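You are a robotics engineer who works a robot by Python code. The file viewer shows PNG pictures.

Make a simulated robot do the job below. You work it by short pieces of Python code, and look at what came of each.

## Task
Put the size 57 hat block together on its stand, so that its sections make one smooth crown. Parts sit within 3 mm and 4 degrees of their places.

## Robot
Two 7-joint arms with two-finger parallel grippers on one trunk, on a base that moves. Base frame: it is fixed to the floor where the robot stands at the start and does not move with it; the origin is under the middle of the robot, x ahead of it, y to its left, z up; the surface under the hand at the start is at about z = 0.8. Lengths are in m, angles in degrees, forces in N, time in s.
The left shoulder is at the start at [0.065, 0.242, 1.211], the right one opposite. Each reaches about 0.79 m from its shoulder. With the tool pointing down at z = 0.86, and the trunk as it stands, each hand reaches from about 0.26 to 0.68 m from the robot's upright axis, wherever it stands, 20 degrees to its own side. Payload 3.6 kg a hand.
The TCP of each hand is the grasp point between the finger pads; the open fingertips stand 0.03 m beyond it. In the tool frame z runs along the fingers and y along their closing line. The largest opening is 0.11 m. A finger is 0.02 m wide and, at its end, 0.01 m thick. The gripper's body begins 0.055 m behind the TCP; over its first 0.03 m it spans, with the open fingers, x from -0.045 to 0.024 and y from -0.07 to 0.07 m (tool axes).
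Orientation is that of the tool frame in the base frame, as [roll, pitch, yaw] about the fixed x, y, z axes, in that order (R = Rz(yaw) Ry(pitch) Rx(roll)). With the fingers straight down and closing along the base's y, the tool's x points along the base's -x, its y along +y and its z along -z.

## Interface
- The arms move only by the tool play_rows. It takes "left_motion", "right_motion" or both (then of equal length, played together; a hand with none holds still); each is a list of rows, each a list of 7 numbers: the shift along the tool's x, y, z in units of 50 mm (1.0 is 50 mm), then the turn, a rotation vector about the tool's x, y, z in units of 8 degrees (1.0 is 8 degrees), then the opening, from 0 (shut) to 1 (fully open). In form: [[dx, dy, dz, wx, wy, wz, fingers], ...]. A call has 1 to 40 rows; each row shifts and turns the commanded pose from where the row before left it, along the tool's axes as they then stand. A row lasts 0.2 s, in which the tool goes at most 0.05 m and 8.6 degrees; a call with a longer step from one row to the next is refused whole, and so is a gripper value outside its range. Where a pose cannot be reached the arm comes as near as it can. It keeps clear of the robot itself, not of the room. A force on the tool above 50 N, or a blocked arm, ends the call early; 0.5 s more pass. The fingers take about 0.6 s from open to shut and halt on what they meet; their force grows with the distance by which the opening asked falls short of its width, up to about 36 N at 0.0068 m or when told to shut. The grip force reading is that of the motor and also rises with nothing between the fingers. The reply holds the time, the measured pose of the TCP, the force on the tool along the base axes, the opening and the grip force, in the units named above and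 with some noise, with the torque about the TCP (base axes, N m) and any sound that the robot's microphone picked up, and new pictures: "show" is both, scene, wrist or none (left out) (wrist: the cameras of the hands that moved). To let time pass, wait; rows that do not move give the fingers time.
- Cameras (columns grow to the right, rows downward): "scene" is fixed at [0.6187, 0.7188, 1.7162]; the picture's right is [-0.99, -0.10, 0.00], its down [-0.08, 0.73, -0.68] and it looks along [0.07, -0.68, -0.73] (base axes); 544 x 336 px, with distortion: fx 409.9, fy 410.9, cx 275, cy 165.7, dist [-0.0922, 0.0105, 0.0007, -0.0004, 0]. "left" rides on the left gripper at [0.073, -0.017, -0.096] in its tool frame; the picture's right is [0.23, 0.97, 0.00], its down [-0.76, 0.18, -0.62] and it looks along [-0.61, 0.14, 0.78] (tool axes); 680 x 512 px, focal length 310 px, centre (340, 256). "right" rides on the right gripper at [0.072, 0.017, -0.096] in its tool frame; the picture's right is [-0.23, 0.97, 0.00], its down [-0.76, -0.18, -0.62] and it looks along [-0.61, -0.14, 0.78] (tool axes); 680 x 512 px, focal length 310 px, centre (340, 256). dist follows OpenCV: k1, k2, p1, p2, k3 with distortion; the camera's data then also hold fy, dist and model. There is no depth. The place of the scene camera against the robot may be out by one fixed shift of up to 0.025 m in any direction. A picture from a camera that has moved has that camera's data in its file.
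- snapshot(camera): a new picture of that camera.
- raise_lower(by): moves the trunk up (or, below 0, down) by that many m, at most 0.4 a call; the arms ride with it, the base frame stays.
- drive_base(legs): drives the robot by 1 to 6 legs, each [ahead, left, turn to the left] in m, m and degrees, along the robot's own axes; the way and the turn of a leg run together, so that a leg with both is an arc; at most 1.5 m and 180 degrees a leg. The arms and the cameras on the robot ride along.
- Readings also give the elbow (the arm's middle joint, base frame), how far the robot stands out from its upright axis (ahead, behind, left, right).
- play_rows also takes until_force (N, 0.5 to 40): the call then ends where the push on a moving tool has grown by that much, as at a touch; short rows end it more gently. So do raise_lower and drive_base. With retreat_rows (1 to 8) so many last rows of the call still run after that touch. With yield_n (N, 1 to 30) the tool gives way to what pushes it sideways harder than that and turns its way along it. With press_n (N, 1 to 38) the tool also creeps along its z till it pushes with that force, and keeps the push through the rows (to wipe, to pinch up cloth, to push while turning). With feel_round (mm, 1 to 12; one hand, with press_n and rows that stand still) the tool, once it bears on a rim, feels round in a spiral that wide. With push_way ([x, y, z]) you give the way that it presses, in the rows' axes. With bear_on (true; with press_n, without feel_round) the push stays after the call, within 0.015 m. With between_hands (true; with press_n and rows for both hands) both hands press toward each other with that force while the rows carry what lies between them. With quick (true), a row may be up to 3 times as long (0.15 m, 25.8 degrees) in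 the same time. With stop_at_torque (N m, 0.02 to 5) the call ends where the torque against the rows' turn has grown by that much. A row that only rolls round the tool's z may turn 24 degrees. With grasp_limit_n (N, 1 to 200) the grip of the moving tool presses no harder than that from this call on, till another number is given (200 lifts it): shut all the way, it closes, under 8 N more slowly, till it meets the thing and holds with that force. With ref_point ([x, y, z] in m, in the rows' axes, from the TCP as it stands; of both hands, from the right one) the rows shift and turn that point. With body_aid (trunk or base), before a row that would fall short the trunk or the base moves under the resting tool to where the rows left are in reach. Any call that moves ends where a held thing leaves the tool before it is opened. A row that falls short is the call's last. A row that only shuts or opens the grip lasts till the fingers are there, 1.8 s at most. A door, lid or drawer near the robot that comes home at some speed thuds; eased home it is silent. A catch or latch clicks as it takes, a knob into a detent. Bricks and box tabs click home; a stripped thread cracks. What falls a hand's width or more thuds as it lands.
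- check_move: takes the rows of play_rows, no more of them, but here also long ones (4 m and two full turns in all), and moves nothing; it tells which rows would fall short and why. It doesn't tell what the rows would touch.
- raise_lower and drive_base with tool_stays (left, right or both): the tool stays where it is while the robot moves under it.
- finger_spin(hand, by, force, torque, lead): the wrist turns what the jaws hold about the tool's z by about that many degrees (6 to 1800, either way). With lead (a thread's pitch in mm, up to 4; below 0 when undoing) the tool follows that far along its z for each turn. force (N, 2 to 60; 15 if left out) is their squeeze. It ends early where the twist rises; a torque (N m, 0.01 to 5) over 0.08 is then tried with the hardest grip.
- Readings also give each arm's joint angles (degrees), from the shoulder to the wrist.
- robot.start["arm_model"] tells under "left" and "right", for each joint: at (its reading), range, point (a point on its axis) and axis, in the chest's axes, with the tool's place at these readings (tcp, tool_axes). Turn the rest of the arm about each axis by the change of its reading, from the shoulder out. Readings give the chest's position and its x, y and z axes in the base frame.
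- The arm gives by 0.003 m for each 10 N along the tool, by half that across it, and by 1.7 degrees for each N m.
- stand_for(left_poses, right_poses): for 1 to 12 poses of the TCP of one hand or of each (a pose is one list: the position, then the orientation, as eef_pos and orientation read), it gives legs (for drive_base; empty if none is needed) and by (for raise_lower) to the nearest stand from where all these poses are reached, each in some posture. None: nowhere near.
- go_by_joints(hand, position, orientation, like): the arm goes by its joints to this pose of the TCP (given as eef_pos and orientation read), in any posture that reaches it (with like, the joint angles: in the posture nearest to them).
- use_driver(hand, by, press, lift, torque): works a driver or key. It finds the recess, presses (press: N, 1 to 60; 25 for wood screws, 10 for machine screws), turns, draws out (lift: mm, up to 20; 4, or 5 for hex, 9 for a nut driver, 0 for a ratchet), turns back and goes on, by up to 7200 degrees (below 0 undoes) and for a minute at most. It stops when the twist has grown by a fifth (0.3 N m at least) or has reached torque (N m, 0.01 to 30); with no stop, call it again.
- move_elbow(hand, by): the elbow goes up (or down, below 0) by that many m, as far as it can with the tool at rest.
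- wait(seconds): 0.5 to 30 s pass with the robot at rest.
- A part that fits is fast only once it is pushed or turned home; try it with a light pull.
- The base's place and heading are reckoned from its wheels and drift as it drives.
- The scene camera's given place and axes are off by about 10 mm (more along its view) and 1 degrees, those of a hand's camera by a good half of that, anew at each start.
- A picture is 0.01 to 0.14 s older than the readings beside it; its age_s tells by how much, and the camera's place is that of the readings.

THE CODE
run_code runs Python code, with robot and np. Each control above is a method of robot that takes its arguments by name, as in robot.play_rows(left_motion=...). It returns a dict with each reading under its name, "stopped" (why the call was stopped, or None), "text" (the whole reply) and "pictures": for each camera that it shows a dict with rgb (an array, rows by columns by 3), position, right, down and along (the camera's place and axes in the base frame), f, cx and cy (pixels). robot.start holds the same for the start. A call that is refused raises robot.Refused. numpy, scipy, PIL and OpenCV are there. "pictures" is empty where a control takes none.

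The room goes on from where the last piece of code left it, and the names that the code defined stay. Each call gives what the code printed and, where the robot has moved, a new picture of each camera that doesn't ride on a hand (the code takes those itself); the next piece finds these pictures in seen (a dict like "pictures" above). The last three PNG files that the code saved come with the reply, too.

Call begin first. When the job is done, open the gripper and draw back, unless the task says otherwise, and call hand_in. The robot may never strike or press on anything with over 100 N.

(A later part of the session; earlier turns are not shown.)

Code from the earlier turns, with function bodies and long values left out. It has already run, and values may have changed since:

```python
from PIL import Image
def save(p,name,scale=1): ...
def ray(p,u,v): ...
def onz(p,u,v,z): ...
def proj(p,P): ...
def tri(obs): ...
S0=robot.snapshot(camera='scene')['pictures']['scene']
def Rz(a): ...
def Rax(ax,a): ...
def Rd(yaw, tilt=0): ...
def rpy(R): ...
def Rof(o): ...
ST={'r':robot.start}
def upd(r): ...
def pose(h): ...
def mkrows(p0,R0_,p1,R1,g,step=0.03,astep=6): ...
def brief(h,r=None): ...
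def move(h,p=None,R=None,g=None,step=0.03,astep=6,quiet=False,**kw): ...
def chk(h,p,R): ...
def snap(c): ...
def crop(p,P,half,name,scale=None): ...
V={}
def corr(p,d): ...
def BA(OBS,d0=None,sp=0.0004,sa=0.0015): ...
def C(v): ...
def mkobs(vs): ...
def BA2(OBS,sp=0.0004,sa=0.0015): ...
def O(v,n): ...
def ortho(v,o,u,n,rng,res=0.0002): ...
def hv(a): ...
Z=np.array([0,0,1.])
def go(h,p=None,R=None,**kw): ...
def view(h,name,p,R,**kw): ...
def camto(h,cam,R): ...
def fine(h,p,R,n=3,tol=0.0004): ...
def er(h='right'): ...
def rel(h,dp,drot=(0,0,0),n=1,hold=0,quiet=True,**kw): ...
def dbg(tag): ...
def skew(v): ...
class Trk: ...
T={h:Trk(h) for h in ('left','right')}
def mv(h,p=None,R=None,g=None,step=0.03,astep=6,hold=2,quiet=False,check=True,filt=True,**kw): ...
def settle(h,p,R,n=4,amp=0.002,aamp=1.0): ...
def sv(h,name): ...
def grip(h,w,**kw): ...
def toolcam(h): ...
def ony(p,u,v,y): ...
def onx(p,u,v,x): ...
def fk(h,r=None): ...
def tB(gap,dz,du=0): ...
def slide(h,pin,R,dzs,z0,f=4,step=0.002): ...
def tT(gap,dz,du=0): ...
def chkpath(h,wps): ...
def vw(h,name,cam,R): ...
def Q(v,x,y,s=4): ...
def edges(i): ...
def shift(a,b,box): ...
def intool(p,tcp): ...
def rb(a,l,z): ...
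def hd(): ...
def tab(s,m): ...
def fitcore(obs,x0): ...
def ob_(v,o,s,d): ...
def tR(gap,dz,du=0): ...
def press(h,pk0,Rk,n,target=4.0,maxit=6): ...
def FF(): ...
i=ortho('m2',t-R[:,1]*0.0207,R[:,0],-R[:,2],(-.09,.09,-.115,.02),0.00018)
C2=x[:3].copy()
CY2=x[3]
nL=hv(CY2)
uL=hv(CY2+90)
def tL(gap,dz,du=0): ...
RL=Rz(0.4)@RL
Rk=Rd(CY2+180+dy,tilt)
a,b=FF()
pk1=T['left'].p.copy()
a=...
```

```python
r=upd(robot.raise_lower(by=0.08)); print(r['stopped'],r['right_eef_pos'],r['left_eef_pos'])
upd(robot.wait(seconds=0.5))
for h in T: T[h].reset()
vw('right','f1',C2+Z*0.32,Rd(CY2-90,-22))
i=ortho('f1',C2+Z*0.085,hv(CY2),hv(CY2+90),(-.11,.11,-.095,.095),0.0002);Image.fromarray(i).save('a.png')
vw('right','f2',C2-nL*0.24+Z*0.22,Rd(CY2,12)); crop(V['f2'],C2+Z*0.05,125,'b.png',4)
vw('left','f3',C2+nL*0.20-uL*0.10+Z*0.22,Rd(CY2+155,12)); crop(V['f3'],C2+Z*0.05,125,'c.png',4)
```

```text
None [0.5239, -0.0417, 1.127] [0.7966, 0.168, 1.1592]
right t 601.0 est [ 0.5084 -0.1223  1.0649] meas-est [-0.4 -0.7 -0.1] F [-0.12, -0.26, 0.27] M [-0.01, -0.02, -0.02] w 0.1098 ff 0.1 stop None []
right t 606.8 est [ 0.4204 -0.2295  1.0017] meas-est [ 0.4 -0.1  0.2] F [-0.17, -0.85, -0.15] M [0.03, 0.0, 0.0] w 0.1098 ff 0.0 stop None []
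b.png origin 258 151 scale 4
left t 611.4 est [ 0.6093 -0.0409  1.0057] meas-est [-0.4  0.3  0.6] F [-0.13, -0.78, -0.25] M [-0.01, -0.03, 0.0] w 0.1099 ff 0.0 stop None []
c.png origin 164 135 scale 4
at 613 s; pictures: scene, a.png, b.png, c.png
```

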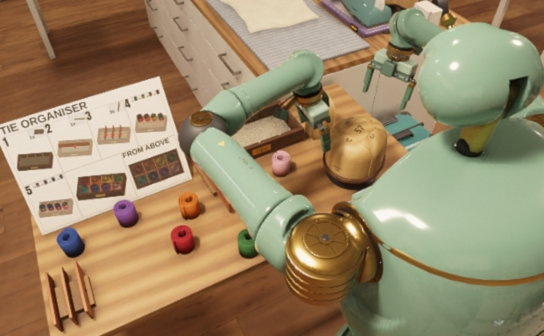

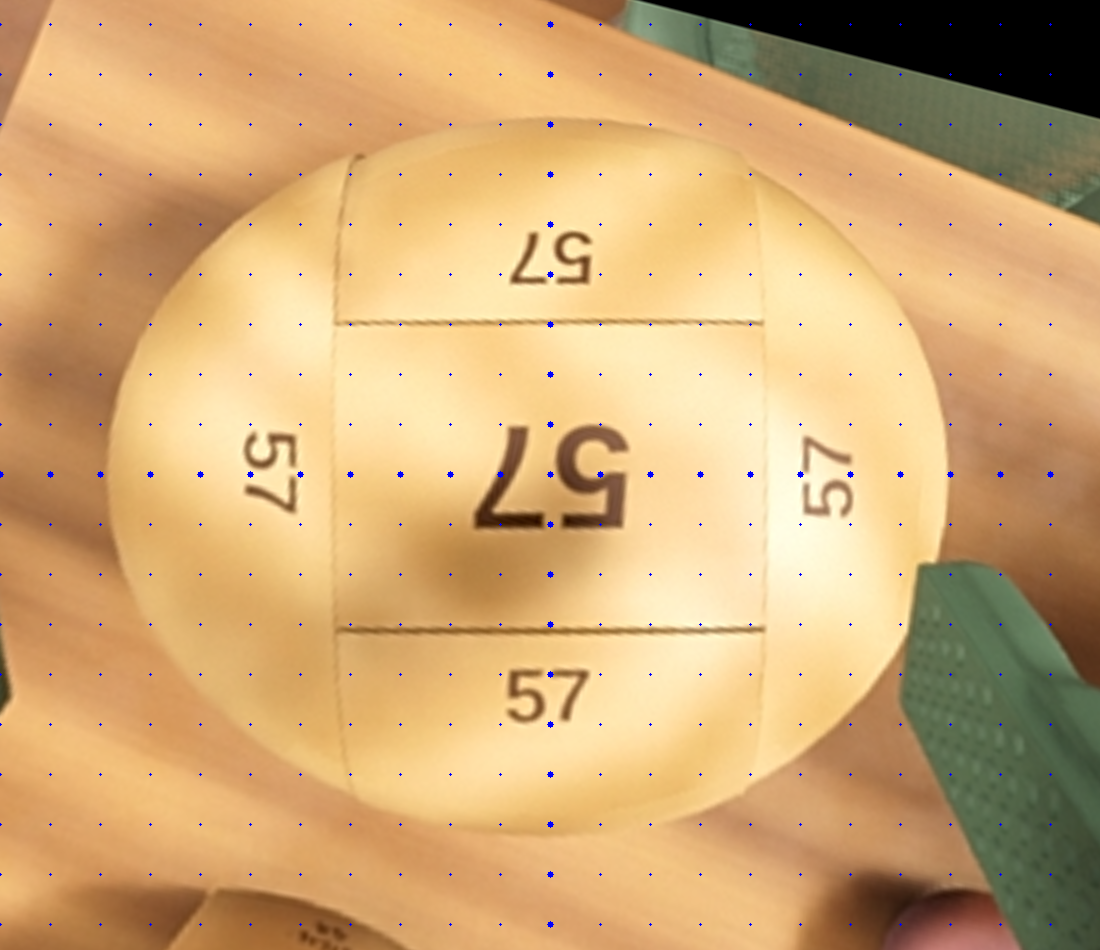

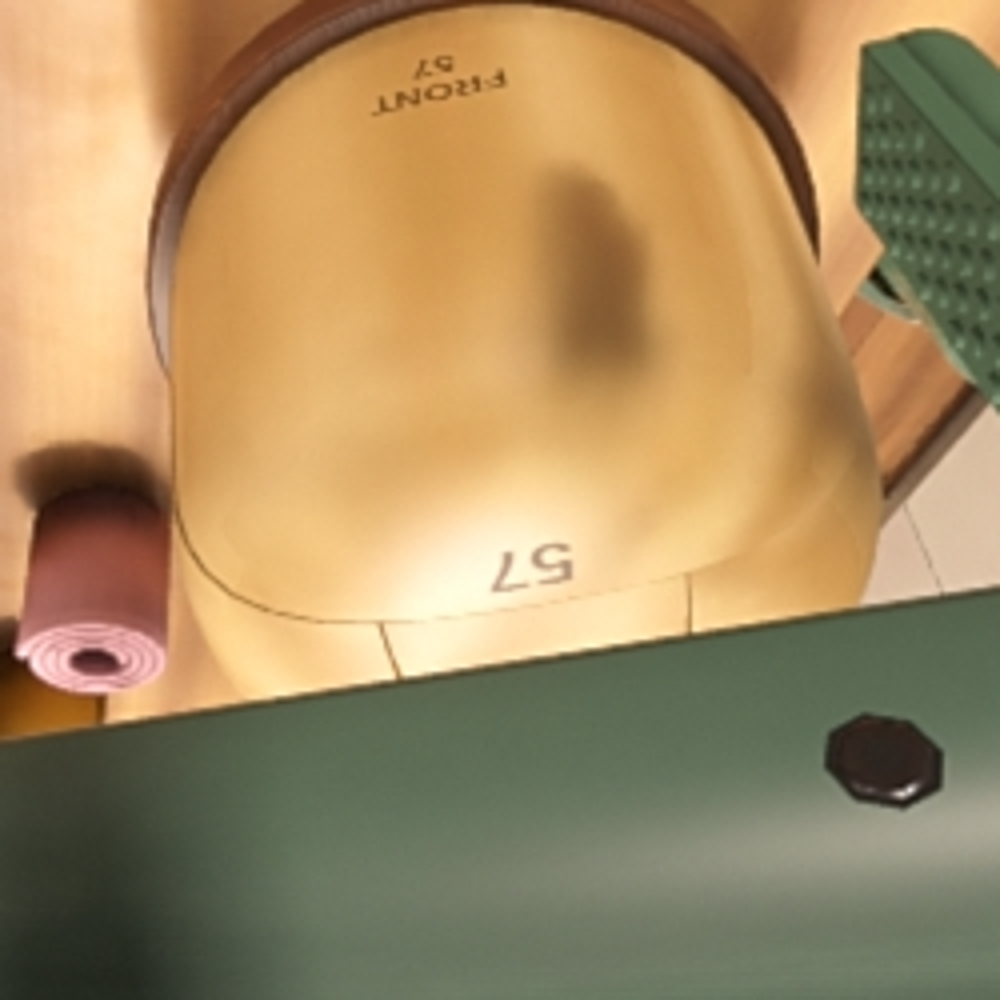

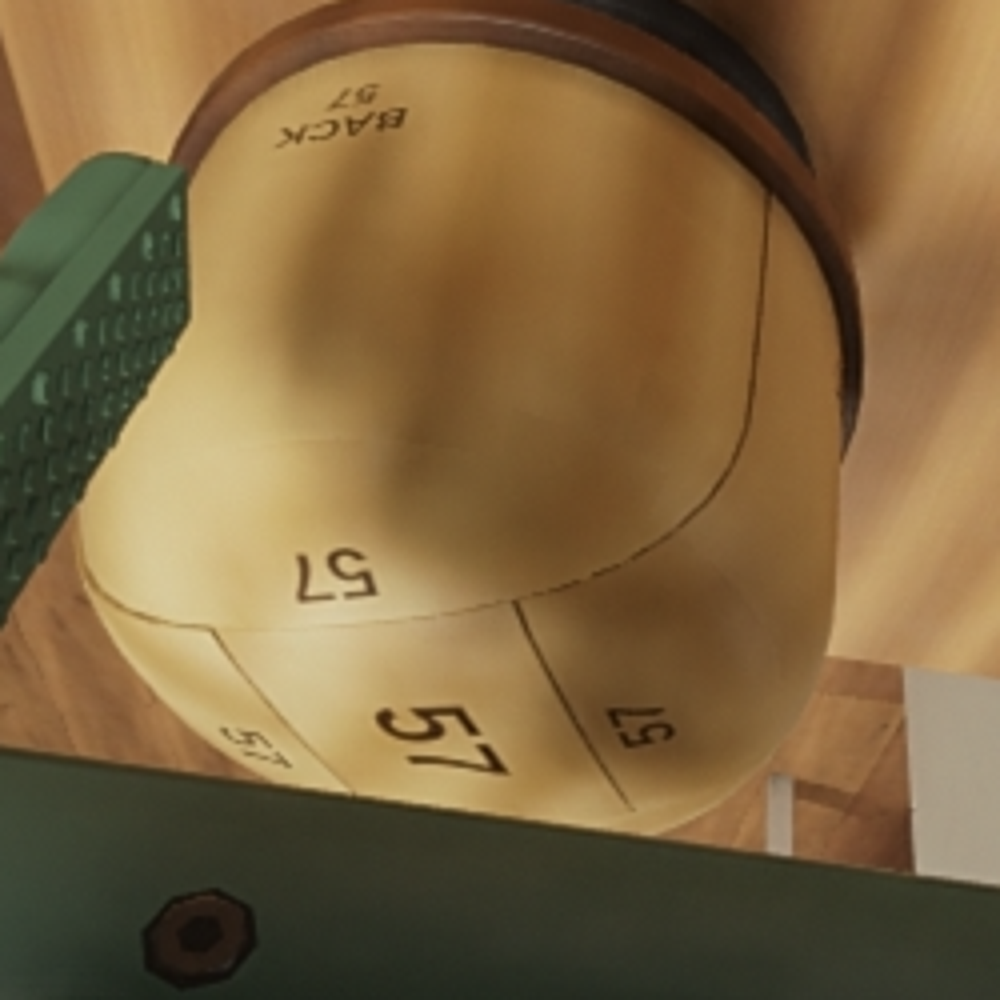

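```python
mv('left',T['left'].p+Z*0.07+nL*0.04,Rd(CY2+170,0))
mv('left',rb(0.40,0.27,1.13),Rd(hd()-20))
mv('right',T['right'].p+Z*0.08-nL*0.02,Rd(CY2-10,0))
mv('right',rb(0.40,-0.36,1.13),Rd(hd()+30))
r=upd(robot.drive_base(legs=[[-0.08,0,0],[0,-0.30,0]])); print(r['stopped'],r['robot x, y, heading'],r['left_eef_pos'],r['right_eef_pos'],r['left_width'],r['right_width'])
upd(robot.wait(seconds=2))
S1=snap('scene')
Image.fromarray(np.vstack([S0['rgb'][70:336,0:450],S1['rgb'][70:336,0:450]])).resize((1125,1330),Image.BICUBIC).save('a.png')
```

```text
left t 614.8 est [ 0.6326 -0.0083  1.0736] meas-est [ 1.  -0.8 -0.1] F [-0.23, 0.41, 0.33] M [0.01, 0.0, 0.0] w 0.1099 ff 0.1 stop None []
left t 617.3 est [0.7937 0.1903 1.1308] meas-est [0.4 0.2 0.8] F [0.05, 0.98, 0.18] M [-0.01, -0.01, 0.02] w 0.1099 ff 0.0 stop None []
right t 618.5 est [ 0.4094 -0.2459  1.0819] meas-est [-0.5  0.5  0. ] F [-0.55, 0.16, 0.31] M [0.03, 0.03, 0.0] w 0.1098 ff 0.0 stop None []
right t 621.7 est [ 0.2833 -0.18    1.13  ] meas-est [ 0.3 -1.   0.1] F [-0.05, 0.13, 0.32] M [0.01, -0.03, 0.03] w 0.1098 ff 0.0 stop None []
None [0.0546, 0.2425, -53.7] [0.5028, 0.0801, 1.1308] [-0.0047, -0.2923, 1.1291] 0.1099 0.1098
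at 627 s; pictures: scene, a.png
```

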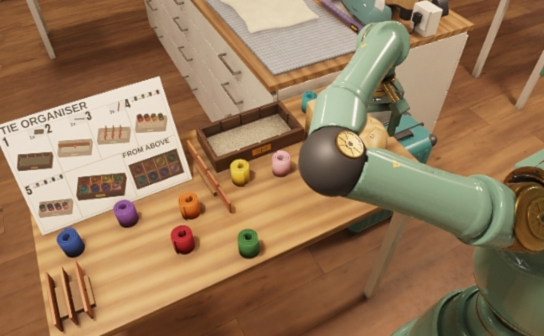

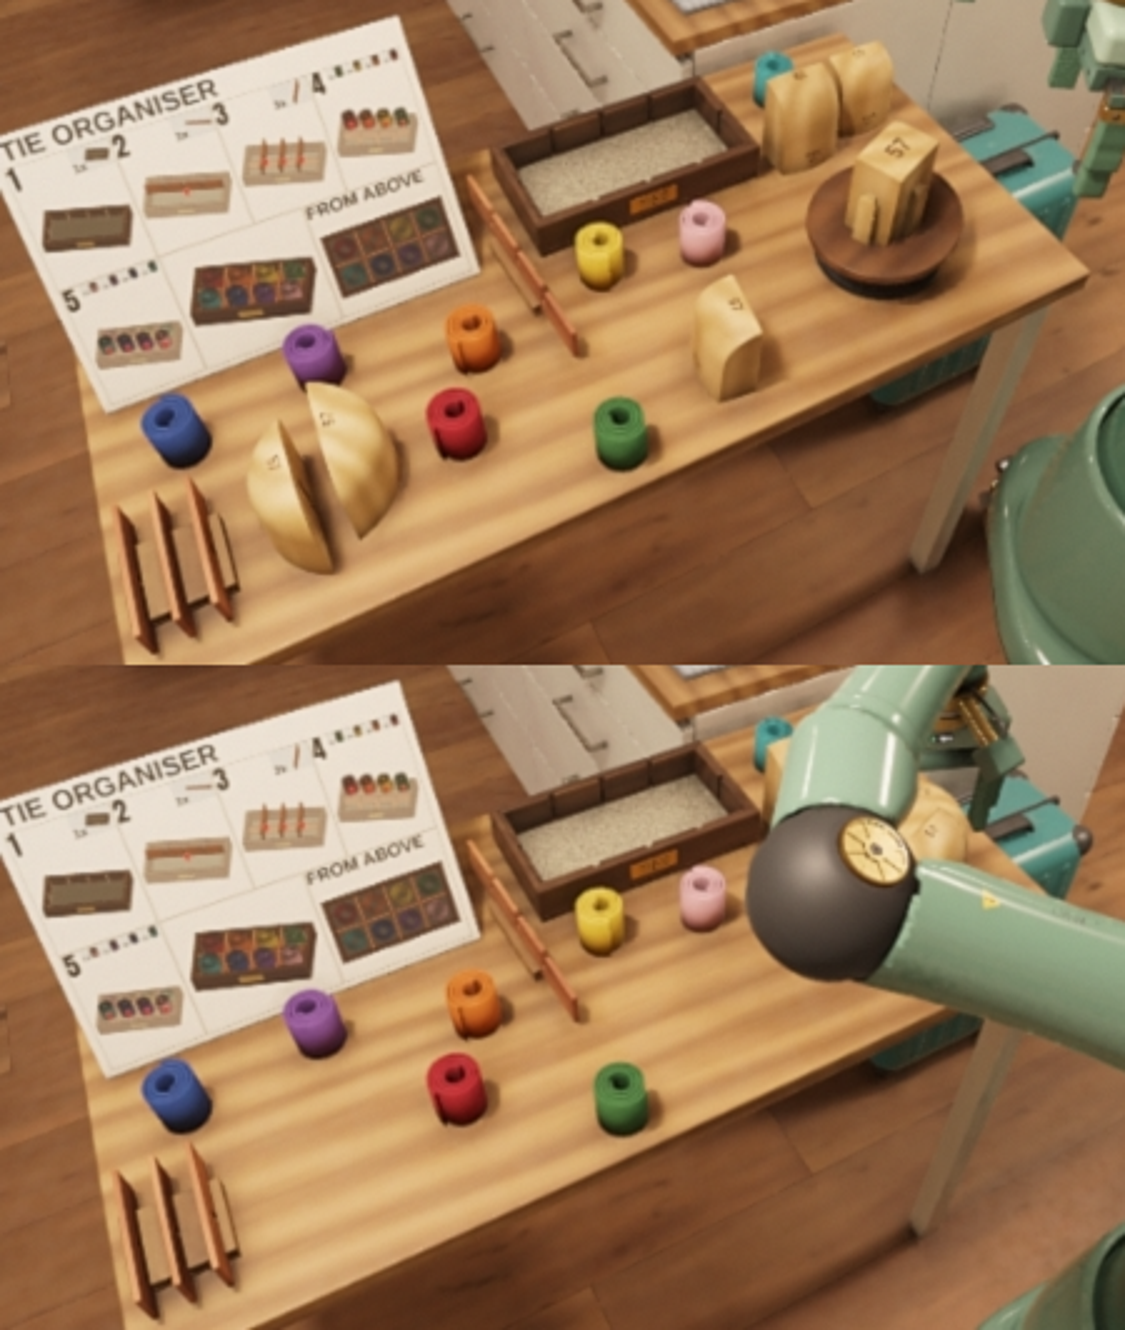

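```python
r=upd(robot.drive_base(legs=[[0,1.0,0]])); print(r['stopped'],r['robot x, y, heading'],r['left_eef_pos'],r['right_eef_pos'])
upd(robot.wait(seconds=2))
S1=snap('scene')
Image.fromarray(np.hstack([S0['rgb'][70:210,270:420],S1['rgb'][70:210,270:420]])).resize((1500,700),Image.BICUBIC).save('a.png')
```

```text
None [0.8662, 0.8297, -53.6] [1.3189, 0.6719, 1.1306] [0.8112, 0.2995, 1.1286]
at 635 s; pictures: scene, a.png
```

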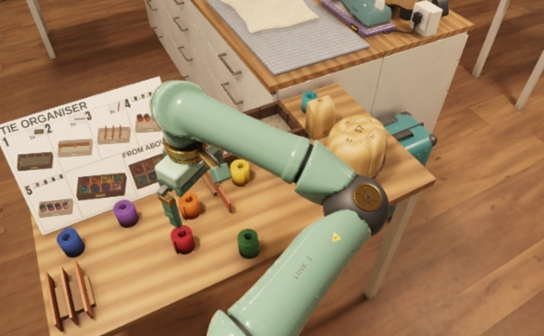

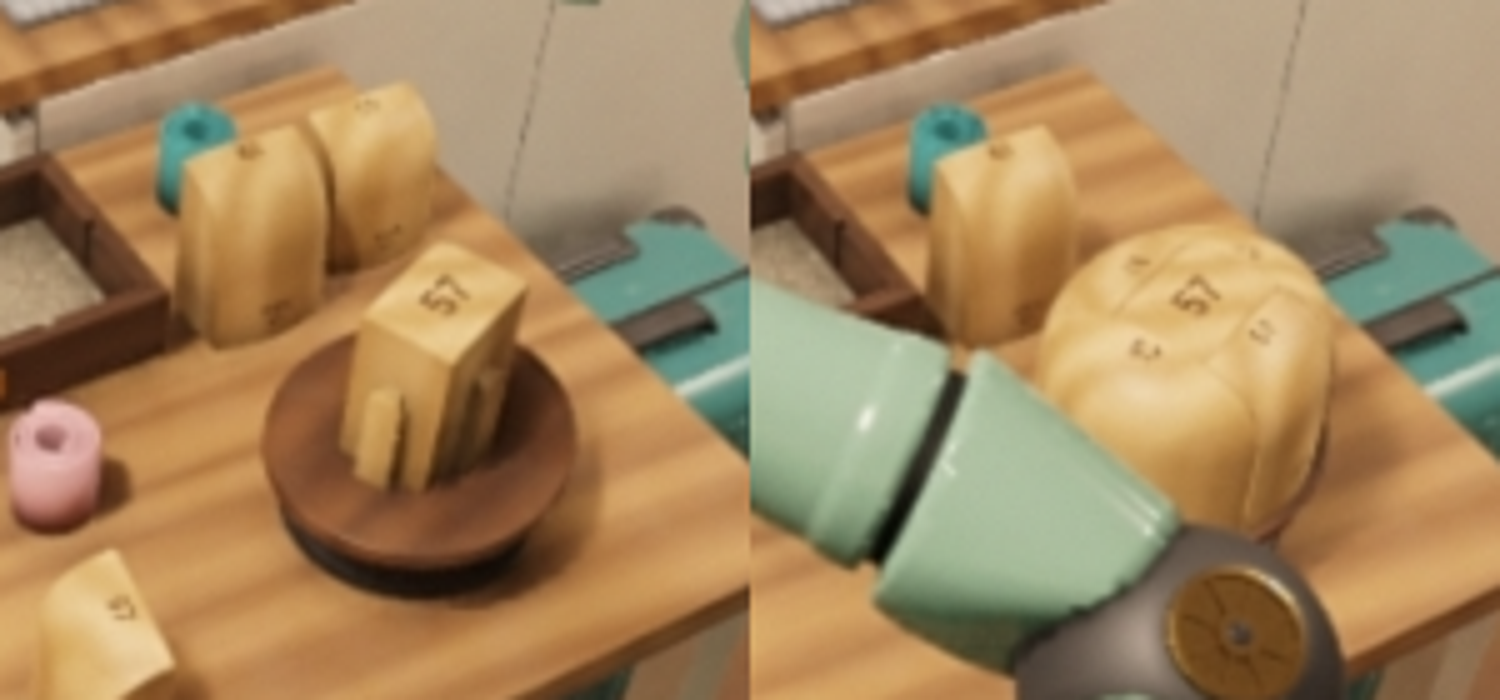

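Request:
hand_in()

```text
Handed in.
```

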